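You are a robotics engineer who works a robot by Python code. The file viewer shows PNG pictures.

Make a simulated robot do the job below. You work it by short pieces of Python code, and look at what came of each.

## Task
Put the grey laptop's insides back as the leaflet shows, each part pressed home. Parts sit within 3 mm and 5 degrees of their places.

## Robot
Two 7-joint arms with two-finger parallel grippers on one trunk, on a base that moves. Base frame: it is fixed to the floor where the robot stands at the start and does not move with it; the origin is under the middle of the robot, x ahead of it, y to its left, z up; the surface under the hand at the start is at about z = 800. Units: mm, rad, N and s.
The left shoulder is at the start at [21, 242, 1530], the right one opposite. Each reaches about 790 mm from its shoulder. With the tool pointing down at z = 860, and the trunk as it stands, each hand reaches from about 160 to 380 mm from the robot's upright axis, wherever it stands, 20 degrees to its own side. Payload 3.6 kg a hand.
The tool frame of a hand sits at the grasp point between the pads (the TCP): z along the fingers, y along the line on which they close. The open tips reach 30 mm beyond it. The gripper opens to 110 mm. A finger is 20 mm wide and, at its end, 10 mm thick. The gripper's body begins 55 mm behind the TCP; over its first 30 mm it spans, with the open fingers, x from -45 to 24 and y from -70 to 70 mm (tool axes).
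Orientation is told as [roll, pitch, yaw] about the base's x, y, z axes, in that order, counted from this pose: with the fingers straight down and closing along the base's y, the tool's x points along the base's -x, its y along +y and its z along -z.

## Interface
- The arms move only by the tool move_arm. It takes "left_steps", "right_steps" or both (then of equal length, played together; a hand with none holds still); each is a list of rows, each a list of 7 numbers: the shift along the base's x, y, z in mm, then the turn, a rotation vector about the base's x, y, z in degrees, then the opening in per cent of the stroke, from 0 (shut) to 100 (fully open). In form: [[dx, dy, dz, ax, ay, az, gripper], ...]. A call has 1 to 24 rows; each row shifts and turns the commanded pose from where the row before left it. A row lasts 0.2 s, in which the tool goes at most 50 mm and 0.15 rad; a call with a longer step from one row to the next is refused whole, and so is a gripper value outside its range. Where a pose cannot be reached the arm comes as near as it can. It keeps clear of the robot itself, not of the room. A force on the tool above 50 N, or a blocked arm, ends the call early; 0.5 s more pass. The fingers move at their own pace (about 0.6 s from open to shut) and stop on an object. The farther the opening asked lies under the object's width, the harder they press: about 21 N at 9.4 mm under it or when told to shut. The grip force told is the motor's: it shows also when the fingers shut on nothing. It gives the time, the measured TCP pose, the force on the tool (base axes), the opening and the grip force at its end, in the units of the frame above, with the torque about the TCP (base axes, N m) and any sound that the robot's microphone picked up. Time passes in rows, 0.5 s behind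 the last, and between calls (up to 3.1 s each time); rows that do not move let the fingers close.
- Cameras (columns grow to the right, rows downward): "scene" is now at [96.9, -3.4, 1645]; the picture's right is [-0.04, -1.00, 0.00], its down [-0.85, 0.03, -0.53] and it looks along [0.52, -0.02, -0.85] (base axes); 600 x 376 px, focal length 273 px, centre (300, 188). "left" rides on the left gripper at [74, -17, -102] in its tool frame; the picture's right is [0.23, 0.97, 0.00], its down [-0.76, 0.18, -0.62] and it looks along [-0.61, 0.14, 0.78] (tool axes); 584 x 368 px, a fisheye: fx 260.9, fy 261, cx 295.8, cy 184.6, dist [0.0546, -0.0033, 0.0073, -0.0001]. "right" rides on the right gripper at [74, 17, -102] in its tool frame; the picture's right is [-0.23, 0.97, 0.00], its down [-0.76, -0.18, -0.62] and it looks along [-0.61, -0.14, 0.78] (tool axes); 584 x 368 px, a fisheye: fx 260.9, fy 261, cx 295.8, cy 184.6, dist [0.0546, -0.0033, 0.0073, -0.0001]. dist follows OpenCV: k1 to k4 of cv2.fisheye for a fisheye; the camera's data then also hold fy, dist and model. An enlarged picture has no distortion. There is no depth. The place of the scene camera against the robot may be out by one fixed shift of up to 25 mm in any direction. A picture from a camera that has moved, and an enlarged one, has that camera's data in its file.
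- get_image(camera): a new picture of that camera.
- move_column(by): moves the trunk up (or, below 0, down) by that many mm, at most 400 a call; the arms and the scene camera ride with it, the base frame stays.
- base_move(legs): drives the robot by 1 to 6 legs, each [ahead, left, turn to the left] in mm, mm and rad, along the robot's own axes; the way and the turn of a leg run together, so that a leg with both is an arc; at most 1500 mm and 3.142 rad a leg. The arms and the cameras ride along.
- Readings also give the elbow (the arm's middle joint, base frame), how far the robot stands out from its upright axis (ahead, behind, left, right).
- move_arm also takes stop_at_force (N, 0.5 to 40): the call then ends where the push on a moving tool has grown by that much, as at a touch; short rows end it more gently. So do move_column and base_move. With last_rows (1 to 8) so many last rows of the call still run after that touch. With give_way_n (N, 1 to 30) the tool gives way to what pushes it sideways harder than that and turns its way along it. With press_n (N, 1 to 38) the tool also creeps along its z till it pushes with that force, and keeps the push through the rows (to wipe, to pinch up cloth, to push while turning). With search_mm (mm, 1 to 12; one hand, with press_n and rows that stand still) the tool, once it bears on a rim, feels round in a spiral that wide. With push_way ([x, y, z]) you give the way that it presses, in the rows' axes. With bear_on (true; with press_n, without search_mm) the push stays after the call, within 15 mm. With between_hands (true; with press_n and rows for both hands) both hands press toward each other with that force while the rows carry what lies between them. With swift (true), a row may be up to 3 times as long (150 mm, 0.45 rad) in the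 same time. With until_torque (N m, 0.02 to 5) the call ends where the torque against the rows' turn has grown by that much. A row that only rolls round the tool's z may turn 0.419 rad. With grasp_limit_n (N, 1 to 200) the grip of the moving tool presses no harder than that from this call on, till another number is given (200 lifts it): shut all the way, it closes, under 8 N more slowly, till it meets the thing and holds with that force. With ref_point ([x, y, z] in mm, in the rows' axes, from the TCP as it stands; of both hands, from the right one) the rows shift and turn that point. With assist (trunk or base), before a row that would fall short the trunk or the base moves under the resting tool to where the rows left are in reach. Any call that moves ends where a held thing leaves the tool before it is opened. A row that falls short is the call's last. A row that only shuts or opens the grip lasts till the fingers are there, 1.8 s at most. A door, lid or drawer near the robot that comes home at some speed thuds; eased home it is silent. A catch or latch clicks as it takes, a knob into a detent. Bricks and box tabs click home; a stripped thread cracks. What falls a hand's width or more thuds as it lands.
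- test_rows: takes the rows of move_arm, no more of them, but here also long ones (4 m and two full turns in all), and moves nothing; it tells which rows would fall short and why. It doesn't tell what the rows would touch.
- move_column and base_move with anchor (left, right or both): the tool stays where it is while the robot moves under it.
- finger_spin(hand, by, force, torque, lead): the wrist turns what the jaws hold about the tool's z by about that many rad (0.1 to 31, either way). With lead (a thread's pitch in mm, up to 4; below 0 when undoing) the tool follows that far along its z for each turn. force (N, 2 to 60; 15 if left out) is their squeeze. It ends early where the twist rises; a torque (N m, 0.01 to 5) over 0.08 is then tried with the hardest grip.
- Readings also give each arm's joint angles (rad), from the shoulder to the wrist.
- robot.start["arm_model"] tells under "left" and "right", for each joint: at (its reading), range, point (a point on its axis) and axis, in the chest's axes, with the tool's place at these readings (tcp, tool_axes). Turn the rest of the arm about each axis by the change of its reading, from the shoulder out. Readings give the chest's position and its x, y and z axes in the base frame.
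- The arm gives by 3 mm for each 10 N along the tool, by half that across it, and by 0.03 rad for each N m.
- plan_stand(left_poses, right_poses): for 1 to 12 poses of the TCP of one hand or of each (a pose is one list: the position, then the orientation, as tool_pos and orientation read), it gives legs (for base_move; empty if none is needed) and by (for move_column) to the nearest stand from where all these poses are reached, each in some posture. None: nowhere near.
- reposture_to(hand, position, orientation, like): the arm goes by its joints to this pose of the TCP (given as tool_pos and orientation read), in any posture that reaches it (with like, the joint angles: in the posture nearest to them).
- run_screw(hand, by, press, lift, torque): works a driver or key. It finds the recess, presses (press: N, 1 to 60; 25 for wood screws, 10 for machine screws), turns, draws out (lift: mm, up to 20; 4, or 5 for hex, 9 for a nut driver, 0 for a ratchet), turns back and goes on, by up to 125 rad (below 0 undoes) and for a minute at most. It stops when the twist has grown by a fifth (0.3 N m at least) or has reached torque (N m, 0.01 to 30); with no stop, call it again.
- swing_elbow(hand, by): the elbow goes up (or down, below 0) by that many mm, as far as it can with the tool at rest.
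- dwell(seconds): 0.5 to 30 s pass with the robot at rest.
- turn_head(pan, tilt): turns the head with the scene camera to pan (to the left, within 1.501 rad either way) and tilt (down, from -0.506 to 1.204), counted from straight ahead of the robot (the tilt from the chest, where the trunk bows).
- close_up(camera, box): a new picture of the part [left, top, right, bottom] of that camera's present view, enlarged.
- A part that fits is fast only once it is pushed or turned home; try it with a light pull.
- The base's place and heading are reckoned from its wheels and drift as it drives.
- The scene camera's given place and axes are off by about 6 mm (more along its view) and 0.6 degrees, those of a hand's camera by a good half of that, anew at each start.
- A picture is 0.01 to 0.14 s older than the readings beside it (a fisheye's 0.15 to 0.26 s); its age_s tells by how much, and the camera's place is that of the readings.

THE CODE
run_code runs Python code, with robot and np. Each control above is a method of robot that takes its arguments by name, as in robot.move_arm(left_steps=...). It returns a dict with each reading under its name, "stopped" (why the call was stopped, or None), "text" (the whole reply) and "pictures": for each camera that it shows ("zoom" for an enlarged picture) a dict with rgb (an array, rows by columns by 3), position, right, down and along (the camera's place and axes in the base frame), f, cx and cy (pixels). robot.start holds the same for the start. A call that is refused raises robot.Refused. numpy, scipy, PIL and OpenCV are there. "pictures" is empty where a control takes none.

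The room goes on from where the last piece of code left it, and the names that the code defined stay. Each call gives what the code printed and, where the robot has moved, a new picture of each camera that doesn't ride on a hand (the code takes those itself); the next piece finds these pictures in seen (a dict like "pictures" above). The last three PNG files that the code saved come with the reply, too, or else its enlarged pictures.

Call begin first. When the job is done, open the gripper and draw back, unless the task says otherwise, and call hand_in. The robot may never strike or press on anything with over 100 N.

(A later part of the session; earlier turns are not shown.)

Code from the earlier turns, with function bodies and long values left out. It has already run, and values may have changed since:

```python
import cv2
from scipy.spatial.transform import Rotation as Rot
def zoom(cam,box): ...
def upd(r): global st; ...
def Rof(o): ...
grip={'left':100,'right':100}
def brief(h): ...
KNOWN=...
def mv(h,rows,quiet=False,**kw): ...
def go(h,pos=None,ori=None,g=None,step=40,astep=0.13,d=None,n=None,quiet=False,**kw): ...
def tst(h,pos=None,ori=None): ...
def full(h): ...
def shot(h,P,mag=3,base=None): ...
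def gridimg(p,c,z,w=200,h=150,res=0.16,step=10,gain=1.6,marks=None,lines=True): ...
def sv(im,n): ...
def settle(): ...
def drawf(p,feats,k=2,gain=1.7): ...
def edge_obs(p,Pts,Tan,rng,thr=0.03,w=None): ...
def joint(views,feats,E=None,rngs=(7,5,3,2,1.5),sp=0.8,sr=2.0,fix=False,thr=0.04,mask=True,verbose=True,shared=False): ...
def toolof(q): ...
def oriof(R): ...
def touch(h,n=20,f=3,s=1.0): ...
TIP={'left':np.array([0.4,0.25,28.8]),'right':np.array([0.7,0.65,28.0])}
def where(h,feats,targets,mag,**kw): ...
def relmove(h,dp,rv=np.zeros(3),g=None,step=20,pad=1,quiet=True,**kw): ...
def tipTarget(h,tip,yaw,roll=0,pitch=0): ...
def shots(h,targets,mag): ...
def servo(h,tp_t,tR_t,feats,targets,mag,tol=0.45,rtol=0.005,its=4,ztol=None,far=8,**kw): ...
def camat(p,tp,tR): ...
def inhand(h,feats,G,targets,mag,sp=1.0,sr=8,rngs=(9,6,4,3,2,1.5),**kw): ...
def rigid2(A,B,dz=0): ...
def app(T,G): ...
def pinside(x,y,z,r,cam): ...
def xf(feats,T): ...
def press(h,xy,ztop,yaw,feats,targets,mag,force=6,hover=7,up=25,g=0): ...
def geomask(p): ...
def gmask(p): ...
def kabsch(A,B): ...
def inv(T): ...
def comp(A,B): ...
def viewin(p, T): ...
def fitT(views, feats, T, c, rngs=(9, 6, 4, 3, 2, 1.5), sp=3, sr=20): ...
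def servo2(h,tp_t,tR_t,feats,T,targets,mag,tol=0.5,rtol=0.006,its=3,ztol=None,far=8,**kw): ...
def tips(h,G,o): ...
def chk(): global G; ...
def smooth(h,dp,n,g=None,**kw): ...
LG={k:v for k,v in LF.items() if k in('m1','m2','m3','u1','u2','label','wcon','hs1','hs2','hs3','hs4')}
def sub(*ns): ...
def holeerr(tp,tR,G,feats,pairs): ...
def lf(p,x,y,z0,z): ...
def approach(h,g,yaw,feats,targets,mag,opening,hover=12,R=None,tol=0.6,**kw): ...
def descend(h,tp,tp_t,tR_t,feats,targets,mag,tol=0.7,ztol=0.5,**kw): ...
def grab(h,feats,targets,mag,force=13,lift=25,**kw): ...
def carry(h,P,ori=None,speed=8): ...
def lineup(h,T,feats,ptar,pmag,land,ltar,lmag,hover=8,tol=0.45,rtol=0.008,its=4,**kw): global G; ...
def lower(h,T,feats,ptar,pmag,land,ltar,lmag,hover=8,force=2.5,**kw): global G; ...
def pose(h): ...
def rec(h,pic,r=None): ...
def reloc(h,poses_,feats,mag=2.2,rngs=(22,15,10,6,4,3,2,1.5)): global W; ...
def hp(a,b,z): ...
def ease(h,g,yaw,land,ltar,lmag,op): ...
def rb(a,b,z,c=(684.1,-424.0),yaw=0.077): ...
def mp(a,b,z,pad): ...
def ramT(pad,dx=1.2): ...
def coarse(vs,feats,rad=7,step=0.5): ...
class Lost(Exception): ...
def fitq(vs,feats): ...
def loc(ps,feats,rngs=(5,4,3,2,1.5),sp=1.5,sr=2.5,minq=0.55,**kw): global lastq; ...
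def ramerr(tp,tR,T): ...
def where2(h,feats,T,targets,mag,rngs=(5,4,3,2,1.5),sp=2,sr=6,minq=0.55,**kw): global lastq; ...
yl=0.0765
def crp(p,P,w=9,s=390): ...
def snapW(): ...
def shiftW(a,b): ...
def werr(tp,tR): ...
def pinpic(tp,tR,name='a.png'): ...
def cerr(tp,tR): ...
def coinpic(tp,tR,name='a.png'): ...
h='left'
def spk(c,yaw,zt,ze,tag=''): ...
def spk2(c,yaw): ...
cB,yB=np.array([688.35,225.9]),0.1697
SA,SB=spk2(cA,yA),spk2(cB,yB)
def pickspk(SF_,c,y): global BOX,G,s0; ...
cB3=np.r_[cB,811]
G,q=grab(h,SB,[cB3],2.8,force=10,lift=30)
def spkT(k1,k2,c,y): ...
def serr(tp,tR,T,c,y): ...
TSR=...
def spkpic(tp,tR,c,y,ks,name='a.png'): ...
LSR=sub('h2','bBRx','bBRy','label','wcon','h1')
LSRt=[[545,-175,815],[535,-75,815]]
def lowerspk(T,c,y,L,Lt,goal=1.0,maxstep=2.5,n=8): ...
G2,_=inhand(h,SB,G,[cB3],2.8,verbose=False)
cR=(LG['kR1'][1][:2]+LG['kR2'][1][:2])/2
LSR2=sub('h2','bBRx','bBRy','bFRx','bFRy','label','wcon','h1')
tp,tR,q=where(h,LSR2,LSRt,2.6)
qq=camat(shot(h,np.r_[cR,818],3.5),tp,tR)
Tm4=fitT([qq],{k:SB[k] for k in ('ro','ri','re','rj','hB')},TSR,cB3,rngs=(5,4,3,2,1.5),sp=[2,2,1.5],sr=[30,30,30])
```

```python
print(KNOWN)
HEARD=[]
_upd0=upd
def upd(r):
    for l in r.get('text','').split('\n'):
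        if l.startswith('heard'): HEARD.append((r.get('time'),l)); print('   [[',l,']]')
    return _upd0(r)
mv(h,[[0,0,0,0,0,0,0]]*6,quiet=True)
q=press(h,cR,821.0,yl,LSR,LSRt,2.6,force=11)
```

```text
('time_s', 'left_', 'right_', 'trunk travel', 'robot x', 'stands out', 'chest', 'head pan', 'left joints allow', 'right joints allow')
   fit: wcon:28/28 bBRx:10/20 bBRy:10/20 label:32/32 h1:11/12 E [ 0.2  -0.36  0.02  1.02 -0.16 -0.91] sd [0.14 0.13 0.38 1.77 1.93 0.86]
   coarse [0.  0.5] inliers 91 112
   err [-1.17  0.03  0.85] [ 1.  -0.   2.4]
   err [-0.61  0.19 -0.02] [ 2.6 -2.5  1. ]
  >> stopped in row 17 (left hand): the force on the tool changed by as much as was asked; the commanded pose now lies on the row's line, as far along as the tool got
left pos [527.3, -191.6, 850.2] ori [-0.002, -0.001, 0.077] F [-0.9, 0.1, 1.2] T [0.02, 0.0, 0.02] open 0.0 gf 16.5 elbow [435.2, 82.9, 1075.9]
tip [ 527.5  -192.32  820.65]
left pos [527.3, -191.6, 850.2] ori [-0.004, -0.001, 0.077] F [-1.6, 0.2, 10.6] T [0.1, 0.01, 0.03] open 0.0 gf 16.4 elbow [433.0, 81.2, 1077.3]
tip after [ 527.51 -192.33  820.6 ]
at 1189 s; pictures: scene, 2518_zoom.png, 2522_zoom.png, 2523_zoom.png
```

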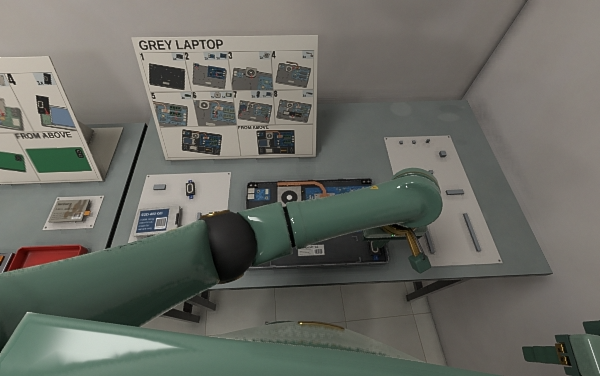

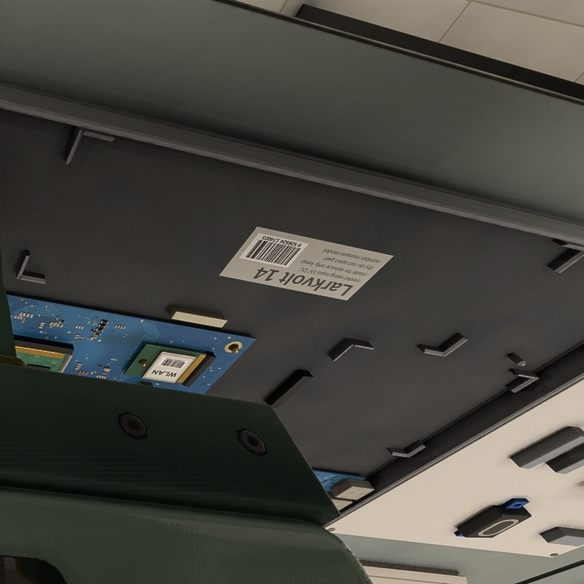

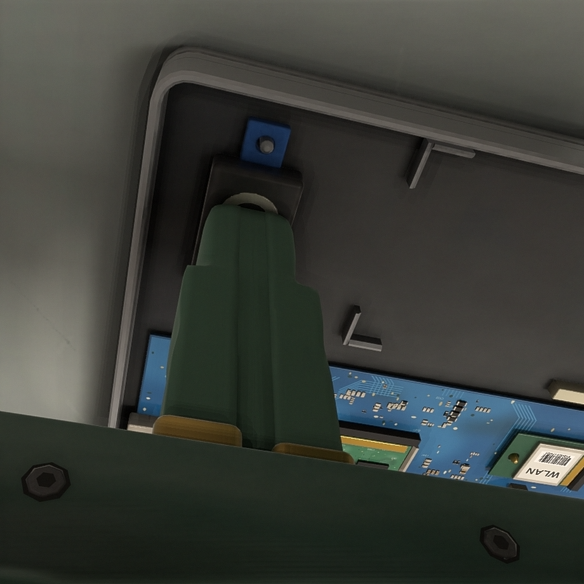

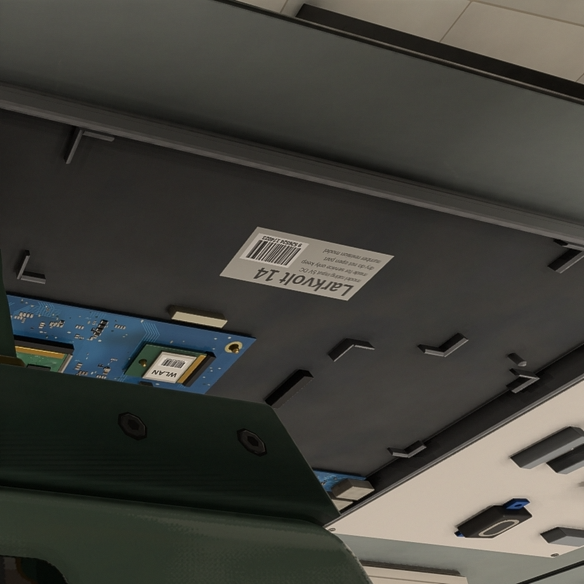

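```python
SRf=xf({k:SB[k] for k in ('ro','ri','re','rj')},TSR)
mv(h,[[0,0,0,0,0,0,25/1.1]]*5,quiet=True)
tp_t,tR_t=tipTarget(h,np.r_[cR,817.8],yl)
tp,tR,q=where(h,LSR,LSRt,2.6,verbose=False); relmove(h,tp_t+[0,0,8]-tp,Rot.from_matrix(tR_t@tR.T).as_rotvec(),step=3,stop_at_force=2.5)
tp,tR,q=servo(h,tp_t+[0,0,8],tR_t,LSR,LSRt,2.6,tol=0.4,rtol=0.008,its=3,ztol=1.5)
r=relmove(h,tp_t-tp,step=0.7,stop_at_force=2.2)
tp,tR,q=where(h,LSR,LSRt,2.6,verbose=False); print(tp-tp_t,brief(h))
sv(drawf(q[0],{**LSR,**SRf},2),'a.png')
```

```text
fit: wcon:28/28 bBRx:10/20 bBRy:11/20 h2:12/12 label:32/32 h1:11/12 E [ 0.59 -0.5   0.01  1.26  0.62  1.46] sd [0.14 0.09 0.21 1.15 1.76 0.85]
   coarse [0.5 1. ] inliers 109 124
   err [ 0.33 -0.22 -0.79] [1.4 0.1 0.7]
  >> stopped in row 11 (left hand): the force on the tool changed by as much as was asked; the commanded pose now lies on the row's line, as far along as the tool got
[0.09 1.71 2.65] left pos [526.5, -188.6, 849.5] ori [-0.001, 0.0, 0.076] F [0.0, -0.1, 0.9] T [-0.03, 0.02, 0.01] open 24.9 gf 0.1 elbow [433.1, 82.7, 1073.5]
at 1196 s; pictures: scene, a.png
```

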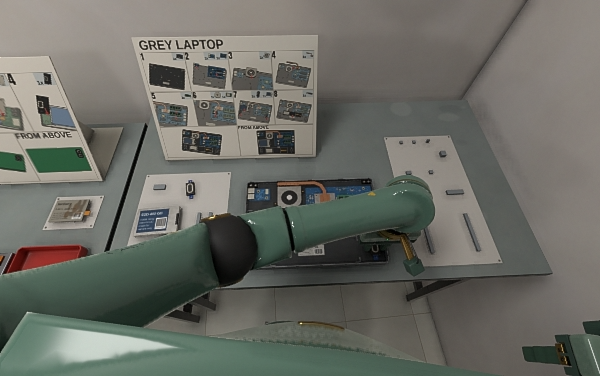

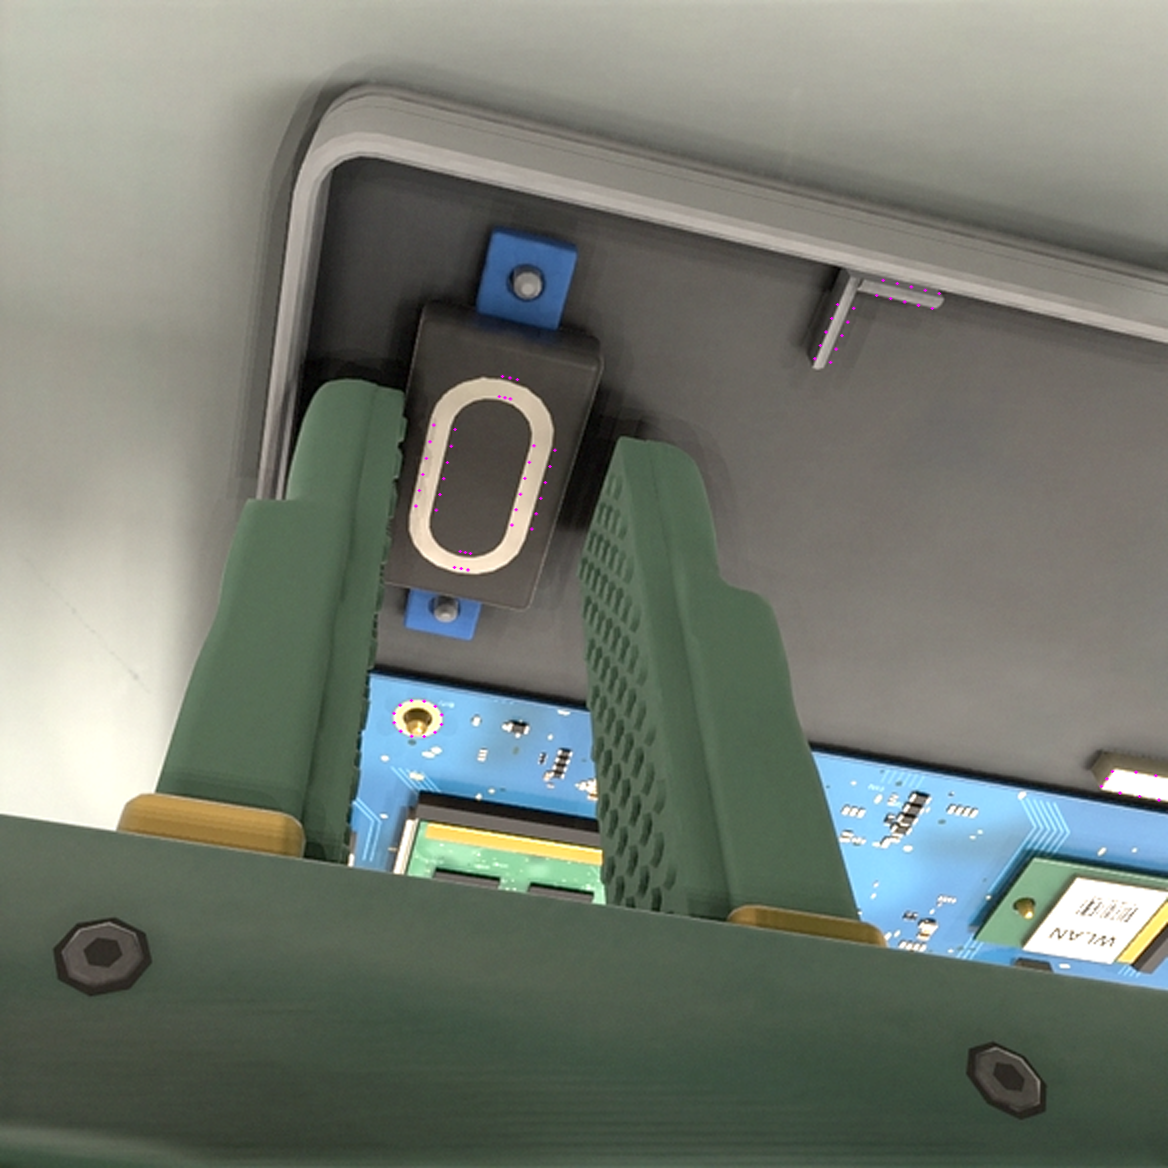

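```python
relmove(h,[0,0,0.8]); 
for k in range(4):
    tp,tR,q=where(h,LSR,LSRt,2.6,verbose=False); d=tp_t-tp; print(d)
    if abs(d[1])<0.45: break
    relmove(h,[d[0]*0.5,d[1]*0.7,0],step=0.6,stop_at_force=2.2)
r=relmove(h,[0,0,d[2]],step=0.6,stop_at_force=2.2)
tp,tR,q=where(h,LSR,LSRt,2.6,verbose=False); print(tp-tp_t,brief(h))
sv(drawf(q[0],{**LSR,**SRf},2),'a.png')
```

```text
[-0.35 -1.53 -3.3 ]
[-0.53 -0.24 -3.08]
[0.02 0.16 0.85] left pos [525.8, -190.5, 847.6] ori [0.0, 0.001, 0.076] F [-0.9, -0.1, -0.4] T [-0.02, 0.03, -0.01] open 25.0 gf 0.0 elbow [442.5, 84.3, 1081.5]
at 1201 s; pictures: scene, a.png
```

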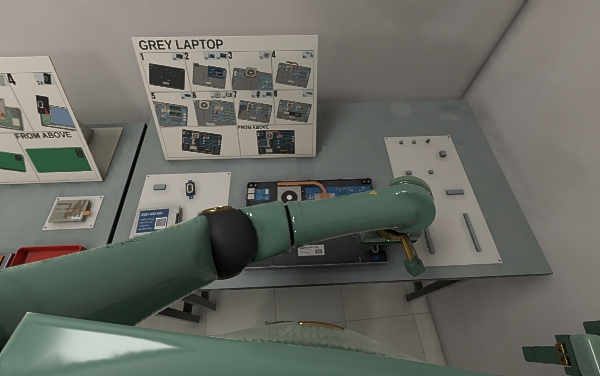

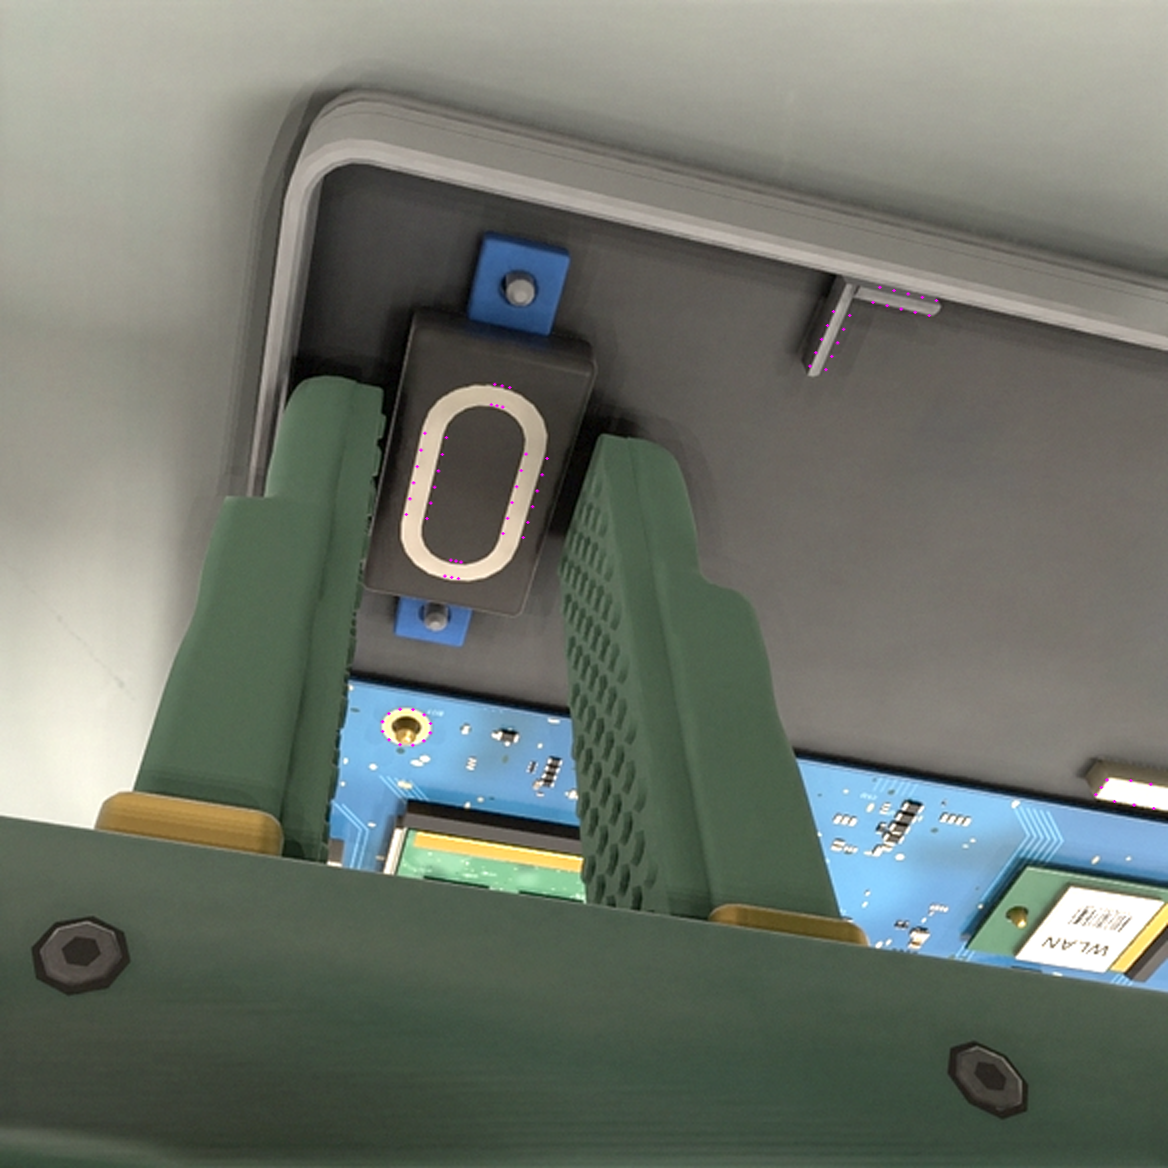

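```python
relmove(h,[0,0,-0.8],step=0.4,stop_at_force=2.2)
r=mv(h,[[0,0,0,0,0,0,0]]*12,grasp_limit_n=2)
def spkpose():
    tp,tR,q=where(h,LSR,LSRt,2.6,verbose=False)
    qq=camat(shot(h,np.r_[cR,818],3.5),tp,tR)
    Tm=fitT([qq],{k:SB[k] for k in ('ro','ri','re','rj','hB','hF')},TSR,cB3,rngs=(8,6,4,3,2,1.5),sp=[2,2,2],sr=[20,20,30]); print('tool',tp-tp_t,'spk',Tm[0]@cB3+Tm[1]-(TSR[0]@cB3+TSR[1]))
    return qq
qa=spkpose()
r=relmove(h,[0,0,2.2],step=0.3,pad=3,quiet=False,stop_at_force=2.5)
qb=spkpose()
sv(np.hstack([drawf(qa,SRf,1),drawf(qb,SRf,1)]),'a.png')
```

```text
left pos [525.9, -191.3, 844.6] ori [-0.004, -0.003, 0.076] F [0.2, 0.3, 1.1] T [-0.02, 0.01, -0.02] open 22.0 gf 1.7 elbow [438.3, 84.2, 1077.0]
   fit: ro:12/12 ri:12/12 re:6/6 rj:6/6 hB:4/9 hF:8/12 E [ 0.24 -0.13  0.37 -5.6   8.6  -5.04] sd [ 0.25  0.1   0.47 11.85  5.98  2.98]
tool [-0.54  0.29 -0.66] spk [-0.23  0.15 -0.37]
left pos [526.1, -189.8, 846.6] ori [-0.006, -0.003, 0.076] F [1.0, -2.7, 0.3] T [-0.06, -0.01, 0.0] open 22.0 gf 1.7 elbow [442.9, 84.9, 1080.5]
   fit: ro:12/12 ri:12/12 re:6/6 rj:6/6 hB:6/11 hF:8/12 E [-0.04 -0.59 -0.04 32.52 22.12  0.36] sd [ 0.23  0.11  0.44 10.48  6.28  2.63]
tool [-0.51  0.72  1.16] spk [0.1  0.58 0.03]
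at 1209 s; pictures: scene, a.png
```

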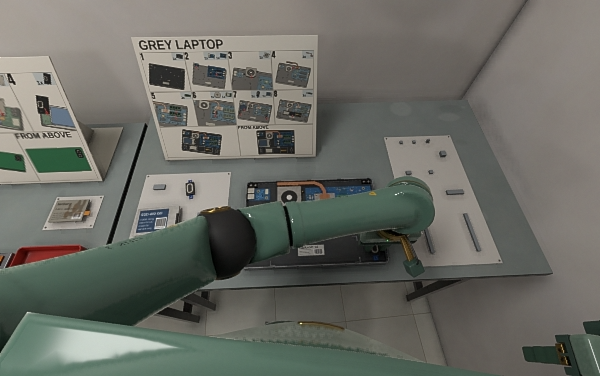

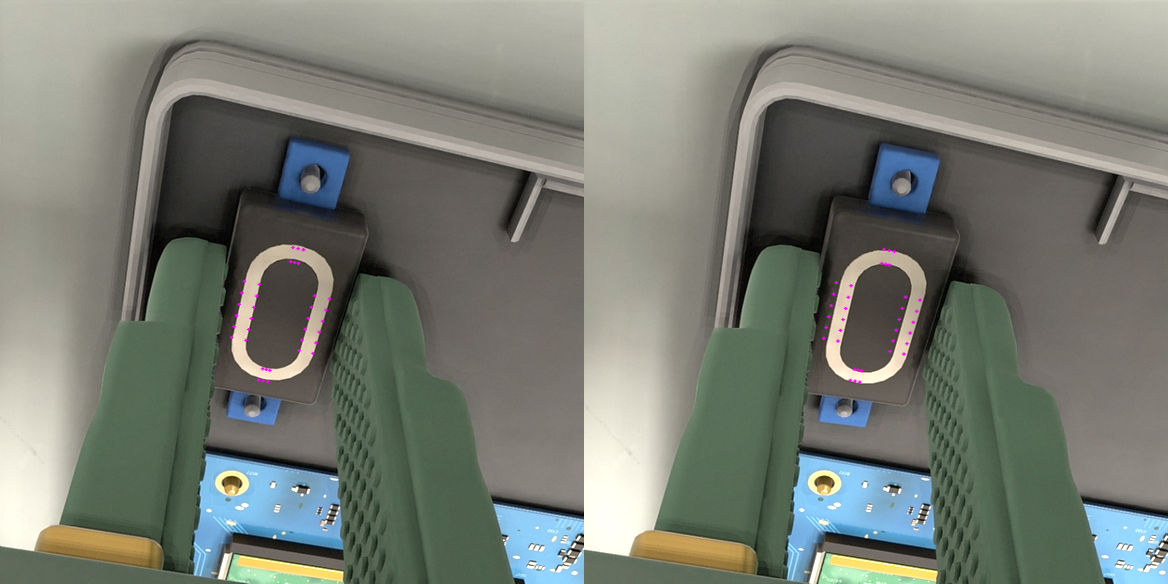

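```python
def holepic():
    settle(); f=full(h); ims=[]
    tp,tR,q=where(h,LSR,LSRt,2.6,verbose=False); f=camat(full(h),tp,tR)
    for k in ('kR1','kR2'):
        z=camat(shot(h,np.r_[LG[k][1][:2],816],6,f),tp,tR); ims.append(gridimg(z,LG[k][1][:2],815.75,14,14,0.047,2,marks=[LG[k][1][:2]],lines=False))
    return np.hstack(ims)
i0=holepic()
mv(h,[[0,0,0,0,0,0,25.3/1.1]]*6)
i1=holepic(); qb=spkpose()
sv(np.vstack([i0,i1]),'a.png')
```

```text
left pos [526.3, -188.8, 847.0] ori [-0.006, -0.003, 0.076] F [0.4, -0.7, 0.1] T [0.0, -0.04, -0.01] open 25.0 gf 0.2 elbow [440.2, 85.2, 1079.9]
   fit: ro:12/12 ri:12/12 re:6/6 rj:6/6 hB:3/9 hF:8/12 E [ 0.3  -0.14  0.19 -2.43  8.05 -5.39] sd [ 0.25  0.1   0.47 12.    6.29  2.99]
tool [-0.38  1.6   0.84] spk [-0.29  0.17 -0.19]
at 1213 s; pictures: scene, a.png
```

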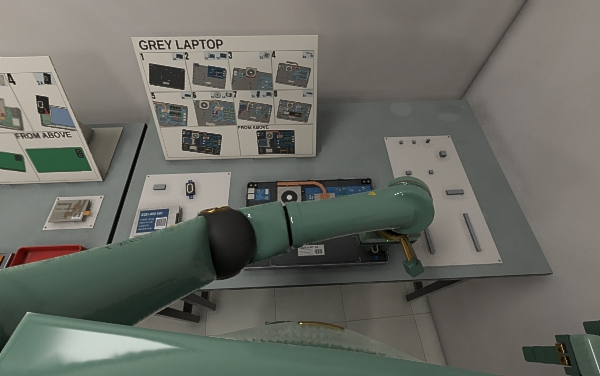

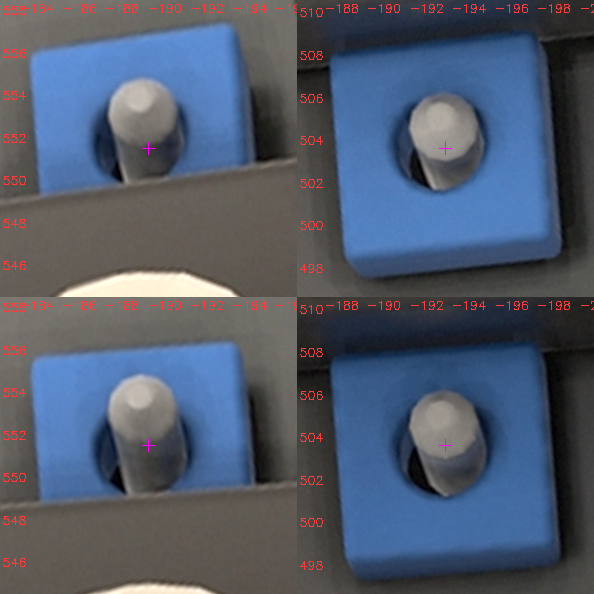

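```python
for k in range(5):
    tp,tR,q=where(h,LSR,LSRt,2.6,verbose=False); d=tp_t+[0,-0.1,-0.6]-tp; print(d)
    if abs(d[1])<0.35 and abs(d[2])<0.6: break
    relmove(h,[d[0]*0.3,d[1]*0.7,d[2]*0.7],step=0.5,stop_at_force=2.5)
r=mv(h,[[0,0,0,0,0,0,0]]*12,grasp_limit_n=5)
qa=spkpose()
for k in range(3):
    r=relmove(h,[0,0,1.1],step=0.3,pad=4,quiet=False,stop_at_force=3)
    qb=spkpose()
    if r['stopped']: break
sv(holepic(),'a.png')
```

```text
[ 0.39 -1.68 -1.44]
[ 0.18 -0.52 -1.2 ]
[-0.18 -0.24 -0.43]
left pos [527.4, -189.9, 846.1] ori [-0.005, -0.003, 0.076] F [0.1, -0.3, -0.5] T [0.01, -0.01, -0.01] open 21.4 gf 5.4 elbow [439.7, 80.1, 1080.0]
   fit: ro:12/12 ri:12/12 re:6/6 rj:6/6 hB:8/11 hF:12/12 E [ -0.2    0.24  -0.13 -24.06  11.38  -1.04] sd [ 0.22  0.09  0.43 10.52  5.8   2.46]
tool [ 0.49 -0.12 -0.02] spk [ 0.18 -0.26  0.13]
left pos [527.4, -189.9, 846.1] ori [-0.005, -0.003, 0.076] F [-0.6, 0.4, 0.3] T [0.05, -0.01, 0.04] open 21.4 gf 5.1 elbow [439.7, 80.1, 1080.0]
   fit: ro:12/12 ri:12/12 re:6/6 rj:6/6 hB:7/10 hF:12/12 E [ -0.17   0.24  -0.18 -23.9   11.01  -1.14] sd [ 0.23  0.09  0.44 10.51  5.8   2.45]
tool [ 0.49 -0.11 -0.03] spk [ 0.15 -0.26  0.18]
left pos [527.6, -189.9, 848.8] ori [-0.003, -0.006, 0.077] F [2.3, -0.1, -0.4] T [-0.03, -0.06, -0.02] open 21.4 gf 5.9 elbow [442.0, 82.9, 1079.9]
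   fit: ro:12/12 ri:12/12 re:6/6 rj:6/6 hB:8/12 hF:12/12 E [  0.16   0.36  -1.57 -24.11  14.56  -2.89] sd [ 0.23  0.09  0.43 10.21  5.74  2.27]
tool [ 0.02 -0.26  1.42] spk [-0.22 -0.38  1.56]
left pos [526.4, -189.9, 849.7] ori [-0.004, 0.0, 0.078] F [0.3, 0.3, -0.7] T [-0.02, 0.0, 0.0] open 21.4 gf 6.2 elbow [440.0, 82.9, 1074.8]
   fit: ro:12/12 ri:12/12 re:6/6 rj:6/6 hB:8/12 hF:10/11 E [  0.2   -0.04  -3.77 -15.83   6.74  -2.64] sd [ 0.25  0.11  0.44 10.07  6.1   2.38]
tool [0.21 0.14 3.45] spk [-0.22  0.    3.76]
at 1229 s; pictures: scene, a.png
```

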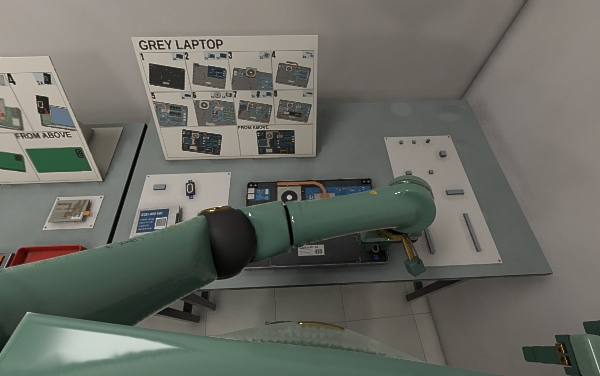

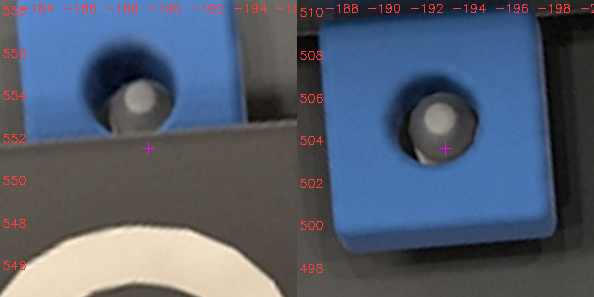

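```python
tp,tR,q=where(h,LSR,LSRt,2.6,verbose=False)
G=app(inv((TSR[0],TSR[1]+[0,0,3.76])),(tp,tR))
G,q=inhand(h,SB,G,[cB3],2.8,sr=20); print(G[0],oriof(G[1]),tips(h,G,22))
relmove(h,[0,0,5],step=0.7,stop_at_force=3); smooth(h,[0,0,14],8,quiet=True)
G2,q=inhand(h,SB,G,[cB3],2.8,sr=20); print(G2[0]-G[0],(oriof(G2[1])-oriof(G[1]))*1000,brief(h)); G=G2
TSL=spkT('kL1','kL2',cB,yB); tp_t,tR_t=app(TSL,G); print(tp_t,oriof(tR_t))
t=tst(h,np.r_[tp_t[:2],868],oriof(tR_t)); print(t)
if 'every' in t:
    ok=carry(h,np.r_[tp_t[:2],868],oriof(tR_t),speed=8)
    LSL=sub('sBLx','sBLy','sBRx','sBRy','bFLx','bFLy','bBLx','bBLy','label','wcon','h1','sFRx','sFRy','sFLx','sFLy'); LSLt=[[520,70,815],[540,-20,815]]
    tp,tR,q=where(h,LSL,LSLt,2.6); print(tp-tp_t)
    sv(np.hstack([drawf(v,LSL,1) for v in q]),'a.png')
```

```text
fit: ro:12/12 ri:12/12 re:6/6 rj:6/6 hF:10/11 hB:10/12 E [  0.36   0.4   -0.17 -13.59   3.61  -3.7 ] sd [ 0.16  0.27  0.41 10.07  6.22  2.53]
[689.39 226.33 838.18] [-0.02  0.    0.17] [809.51 809.58 809.18 809.24]
   fit: ro:12/12 ri:12/12 re:6/6 rj:6/6 hF:12/12 hB:9/12 E [-0.01  0.19  0.08 -7.61  0.73  2.14] sd [ 0.16  0.27  0.41 10.11  5.91  2.49]
[-0.01  0.19  0.08] [-7.38  1.99  2.1 ] left pos [526.7, -190.8, 867.5] ori [-0.004, -0.002, 0.075] F [-0.1, 0.6, 0.8] T [0.0, 0.03, 0.03] open 21.4 gf 5.8 elbow [445.4, 88.0, 1080.3]
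[507.89  84.04 846.2 ] [-0.02  0.01  0.08]
every row is in reach
left pos [507.0, 84.3, 866.6] ori [-0.02, 0.003, 0.077] F [-0.2, 0.7, 0.0] T [0.01, 0.0, 0.02] open 21.4 gf 5.4 elbow [405.5, 358.8, 1078.6]
   fit: sFLx:8/8 sFRx:17/19 sBLy:1/3 sBRx:20/20 sBRy:15/20 bFLx:16/17 bFLy:15/20 bBLx:20/20 bBLy:15/20 label:32/32 wcon:18/18 h1:12/12 E [ 0.34 -0.17 -0.27 -0.41  0.54 -1.17] sd [0.11 0.07 0.19 1.   1.58 0.56]
   coarse [-2.   0.5] inliers 197 214
[-1.1  -0.41 21.63]
at 1243 s; pictures: scene, a.png
```

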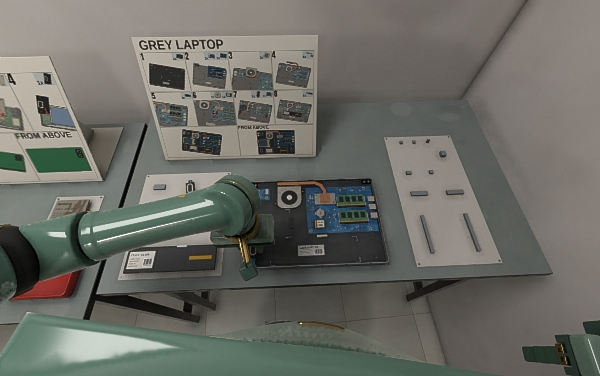

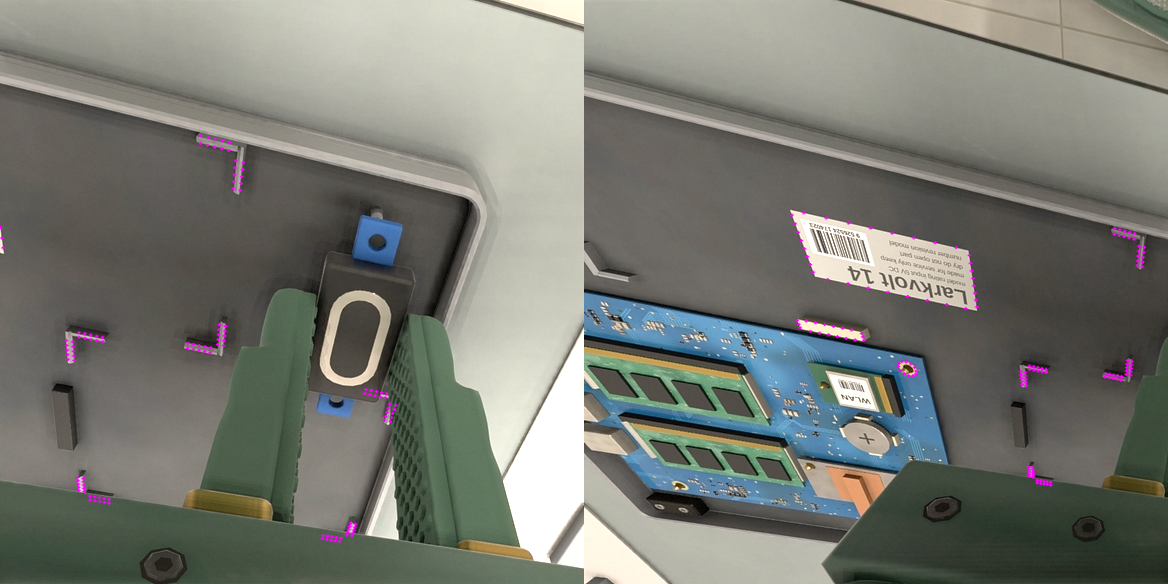

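```python
LSL=sub('sBRx','sBRy','bFLx','bFLy','bBLx','bBLy','label','wcon','h1','sFRx')
def reG(SF_,c3,y):
    global G
    R0=Rof([-0.003,0,y]); rel=G[1].T@(c3-G[0]); G0=(c3-R0@rel,R0)
    G,q=inhand(h,SF_,G0,[c3],2.8,sr=[3,12,12],sp=1.5); print(G[0]-c3,oriof(G[1])*1000)
reG(SB,cB3,yB); tp_t,tR_t=app(TSL,G)
relmove(h,np.r_[(tp_t-tp)[:2],-8],Rot.from_matrix(tR_t@tR.T).as_rotvec(),step=2,stop_at_force=2.5)
tp,tR,q=servo(h,tp_t+[0,0,9],tR_t,LSL,LSLt,2.6,tol=0.4,rtol=0.007,its=4,ztol=1.2)
tp,tR,q=lowerspk(TSL,cB,yB,LSL,LSLt,goal=4.0,maxstep=2)
spkpic(tp,tR,cB,yB,('kL1','kL2'))
```

```text
fit: ro:12/12 ri:12/12 re:6/6 rj:6/6 hF:8/10 hB:5/11 E [ 0.24  0.15 -0.44 -0.29 -1.28 -2.67] sd [0.17 0.12 0.43 2.92 6.05 2.83]
[ 1.22  0.22 26.82] [ -3.5   -1.22 167.03]
   fit: sBRx:20/20 sBRy:15/20 bFLx:20/20 bFLy:13/20 bBLx:19/20 bBLy:10/20 label:32/32 wcon:18/18 h1:12/12 E [ 0.05  0.56  0.93 -1.77  0.38 -0.55] sd [0.14 0.07 0.27 1.42 1.79 0.81]
   coarse [ 0.  -0.5] inliers 176 185
   err [-0.91 -0.06 -5.61] [-1.   3.2  1.4]
   err [0.69 0.01 0.48] [-1.5  5.5 -1. ]
   err [-0.18 -0.09 -0.19] [-0.9 -4.3  1. ]
[-0.24  0.04  9.14 -0.24  0.04  9.32]
[ 0.1  -0.03  7.66  0.1  -0.01  7.92] 824.76
[-0.36  0.57  5.62 -0.36  0.59  5.8 ] 822.6800000000001
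[-0.22  0.56  5.59 -0.23  0.61  5.78] 822.6575
[ 0.05 -0.57  4.97  0.05 -0.53  5.12] 822.0125
[ 0.15 -0.12  4.46  0.15 -0.08  4.64] 821.5225
[-0.1  -0.14  4.46 -0.1  -0.16  4.65] 821.5249999999999
[ 0.09 -0.12  2.92  0.08 -0.1   3.16] 820.0075
left pos [507.5, 83.9, 848.4] ori [-0.002, 0.003, 0.075] F [-0.5, -0.4, -0.5] T [-0.03, 0.02, 0.01] open 21.4 gf 5.5 elbow [402.6, 351.8, 1072.8]
at 1258 s; pictures: scene, a.png
```

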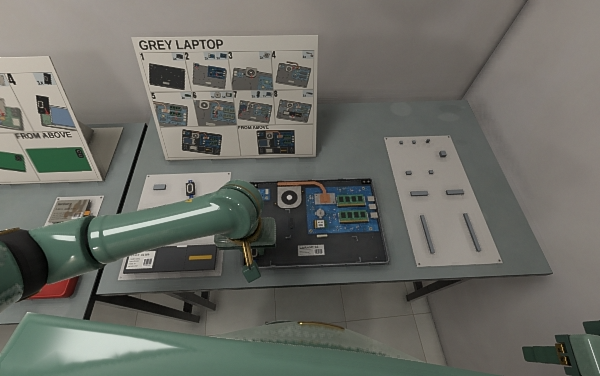

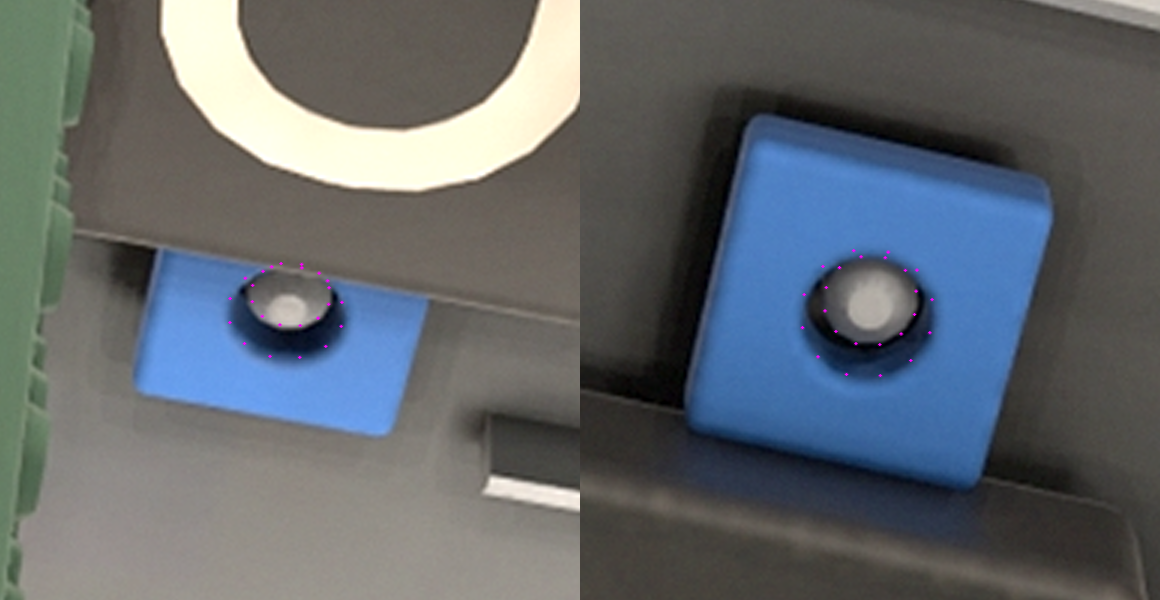

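```python
tp,tR,q=lowerspk(TSL,cB,yB,LSL,LSLt,goal=0.6,maxstep=2,n=4)
mv(h,[[0,0,0,0,0,0,25/1.1]]*6)
r=relmove(h,[0,0,16],step=1.5); print(brief(h))
mv(h,[[0,0,0,0,0,0,0]]*6,grasp_limit_n=16,quiet=True)
cL=(LG['kL1'][1][:2]+LG['kL2'][1][:2])/2
q=press(h,cL,821.0,yl,LSL,LSLt,2.6,force=6)
sv(np.hstack([drawf(v,LSL,1) for v in q]),'a.png')
```

```text
[ 0.05 -0.18  2.93  0.04 -0.17  3.17]
[0.02 0.27 1.39 0.02 0.3  1.65] 818.4849999999999
[-0.07  0.2   1.08 -0.07  0.2   1.33] 818.1700000000001
  >> stopped in row 2 (left hand): the force on the tool changed by as much as was asked; the commanded pose now lies on the row's line, as far along as the tool got
[-0.02 -0.5   0.47 -0.02 -0.49  0.74] 817.575
left pos [507.4, 85.5, 845.5] ori [-0.002, 0.003, 0.075] F [-0.7, 0.2, 0.0] T [0.02, 0.05, 0.01] open 21.4 gf 5.8 elbow [400.5, 349.5, 1074.2]
left pos [509.0, 84.3, 846.8] ori [-0.002, 0.003, 0.075] F [-0.2, -0.2, -0.6] T [0.04, 0.03, 0.0] open 24.6 gf 0.1 elbow [400.5, 349.5, 1074.2]
left pos [506.9, 84.6, 861.4] ori [-0.002, 0.005, 0.075] F [-0.4, -0.7, 0.5] T [0.04, 0.03, -0.01] open 24.6 gf 0.1 elbow [406.2, 353.0, 1078.2]
   fit: sBRx:20/20 sBRy:15/20 bFLx:20/20 bFLy:10/20 bBLx:20/20 bBLy:10/20 label:32/32 wcon:18/18 h1:12/12 E [ 0.38  0.16 -0.2  -0.54  0.31 -1.7 ] sd [0.14 0.06 0.27 1.39 1.76 0.81]
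   coarse [0.5 1. ] inliers 177 182
   err [ 0.15  0.19 -0.09] [3.9 2.1 3.9]
  >> stopped in row 16 (left hand): the force on the tool changed by as much as was asked; the commanded pose now lies on the row's line, as far along as the tool got
left pos [507.6, 83.4, 848.4] ori [-0.001, -0.004, 0.075] F [0.0, -0.5, 0.9] T [0.0, 0.0, -0.01] open 0.0 gf 16.1 elbow [404.9, 352.1, 1073.3]
tip [507.19  83.25 820.66]
left pos [507.2, 83.3, 848.4] ori [0.001, -0.002, 0.075] F [-0.8, 0.7, 6.1] T [0.04, 0.11, -0.02] open 0.0 gf 16.1 elbow [404.9, 352.1, 1073.3]
tip after [506.69  83.2  820.58]
at 1281 s; pictures: scene, a.png
```

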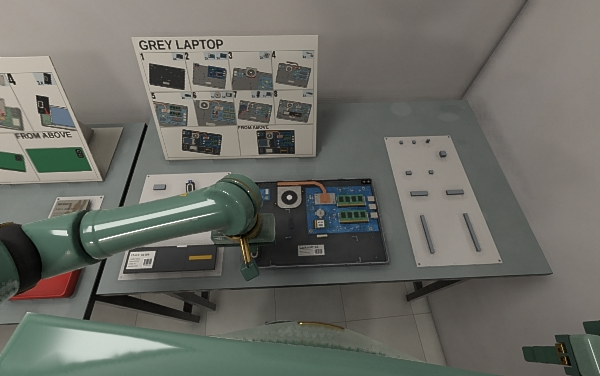

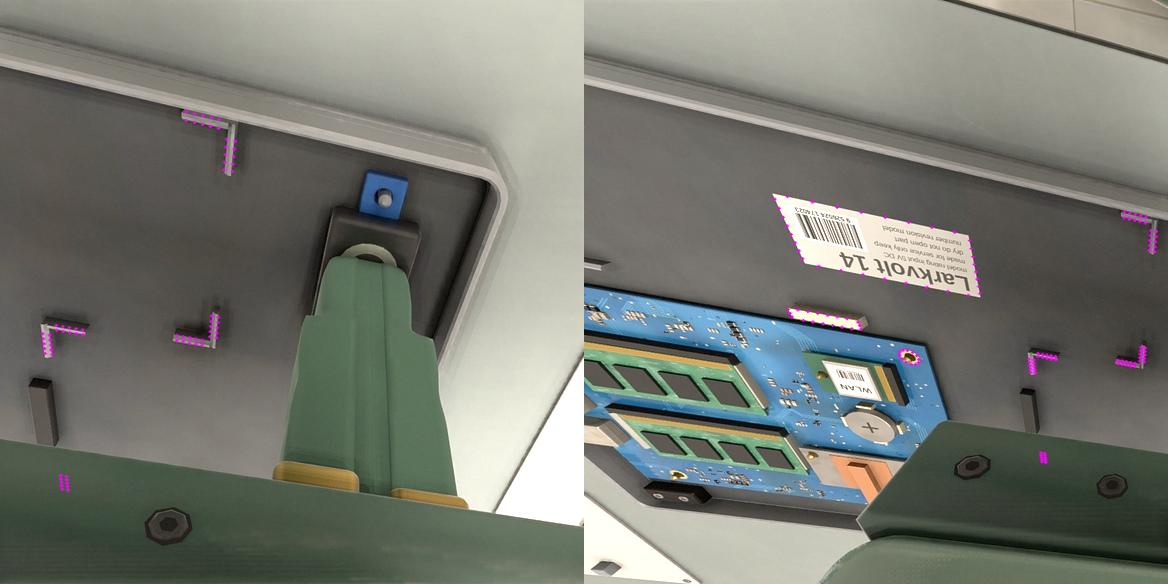

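```python
def press2(h,xy,ztop,yaw,feats,targets,mag,forces=(12,18,25),hover=7,up=25):
    n0=len(HEARD)
    tp_p,tR_p=tipTarget(h,[xy[0],xy[1],ztop+hover],yaw)
    tp,tR,q=where(h,feats,targets,mag,verbose=False); relmove(h,tp_p-tp,Rot.from_matrix(tR_p@tR.T).as_rotvec(),step=4,stop_at_force=3)
    tp,tR,q=servo(h,tp_p,tR_p,feats,targets,mag,tol=0.9,rtol=0.01,its=2,ztol=2)
    touch(h,int((hover+4)/0.6),2.5,0.6)
    for F in forces:
        r=mv(h,[[0,0,0,0,0,0,grip[h]]]*10,press_n=F)
        tp,tR,q=where(h,feats,targets,mag,verbose=False); print(F,'tip',tp+tR@TIP[h])
        if len(HEARD)>n0: break
    relmove(h,[0,0,up],step=5); return q
q=press2(h,cL,821.0,yl,LSL,LSLt,2.6)
sv(np.hstack([drawf(v,LSL,1) for v in q]),'a.png')
```

```text
fit: sBRx:20/20 sBRy:13/20 bFLx:20/20 bFLy:10/20 bBLx:17/20 bBLy:10/20 label:32/32 wcon:18/18 h1:12/12 E [ 0.47 -0.05 -0.42 -0.55 -0.3  -1.27] sd [0.13 0.06 0.26 1.36 1.77 0.79]
   coarse [0.  0.5] inliers 163 182
   err [ 0.65 -0.25 -0.93] [1.8 4.2 1.5]
  >> stopped in row 18 (left hand): the force on the tool changed by as much as was asked; the commanded pose now lies on the row's line, as far along as the tool got
left pos [507.2, 83.6, 848.8] ori [-0.001, -0.004, 0.075] F [-0.5, -1.3, 0.6] T [0.0, -0.04, -0.02] open 0.0 gf 16.3 elbow [402.9, 347.7, 1073.6]
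left pos [507.4, 83.5, 848.8] ori [0.0, 0.002, 0.075] F [-1.5, 1.9, 13.4] T [0.05, 0.09, 0.03] open 0.0 gf 16.4 elbow [402.9, 347.7, 1073.6]
12 tip [507.3   83.19 820.72]
left pos [507.4, 83.5, 848.7] ori [0.0, -0.003, 0.078] F [-0.3, 2.7, 17.8] T [0.09, 0.14, 0.05] open 0.0 gf 16.5 elbow [402.9, 347.7, 1073.6]
18 tip [507.37  83.17 820.66]
left pos [507.4, 83.4, 848.7] ori [0.0, -0.003, 0.078] F [-2.6, 3.9, 26.8] T [0.09, 0.17, 0.05] open 0.0 gf 16.4 elbow [402.5, 351.1, 1073.3]
25 tip [507.45  83.17 820.63]
at 1298 s; pictures: scene, a.png
```

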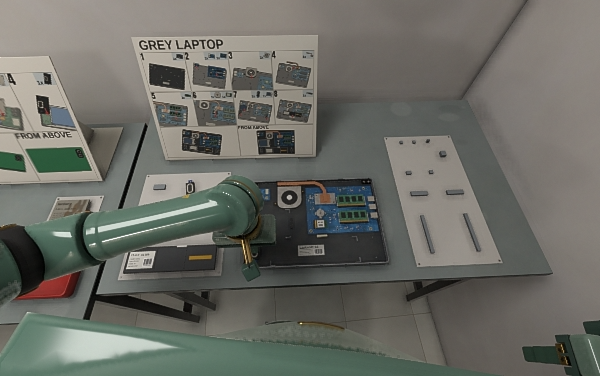

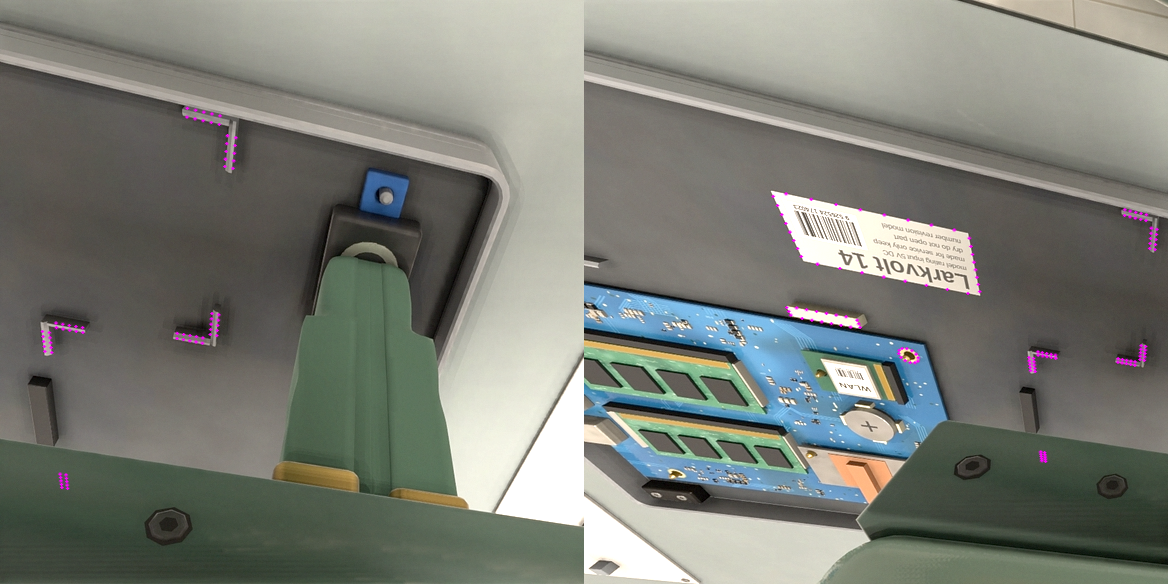

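```python
go(h,[520,200,930],[0,0,0],g=60,quiet=True); go(h,[480,330,960],[0,0,-0.4],quiet=True); settle()
f=full('scene') if False else robot.get_image(camera='scene')['pictures']['scene']
sv(f['rgb'],'c.png')
a=zoom('scene',[232,125,300,168]); b=zoom('scene',[228,88,296,131]); c=zoom('scene',[170,125,238,168])
sv(cv2.resize(np.hstack([a['rgb'],b['rgb']]),None,fx=1.3,fy=1.3,interpolation=cv2.INTER_CUBIC),'a.png')
print(brief(h))
```

```text
left pos [480.3, 332.1, 960.0] ori [0.004, -0.004, -0.399] F [-0.1, 0.0, -1.3] T [-0.02, 0.0, -0.02] open 66.0 gf 0.0 elbow [311.4, 509.3, 1302.8]
at 1301 s; pictures: scene, c.png, a.png
```

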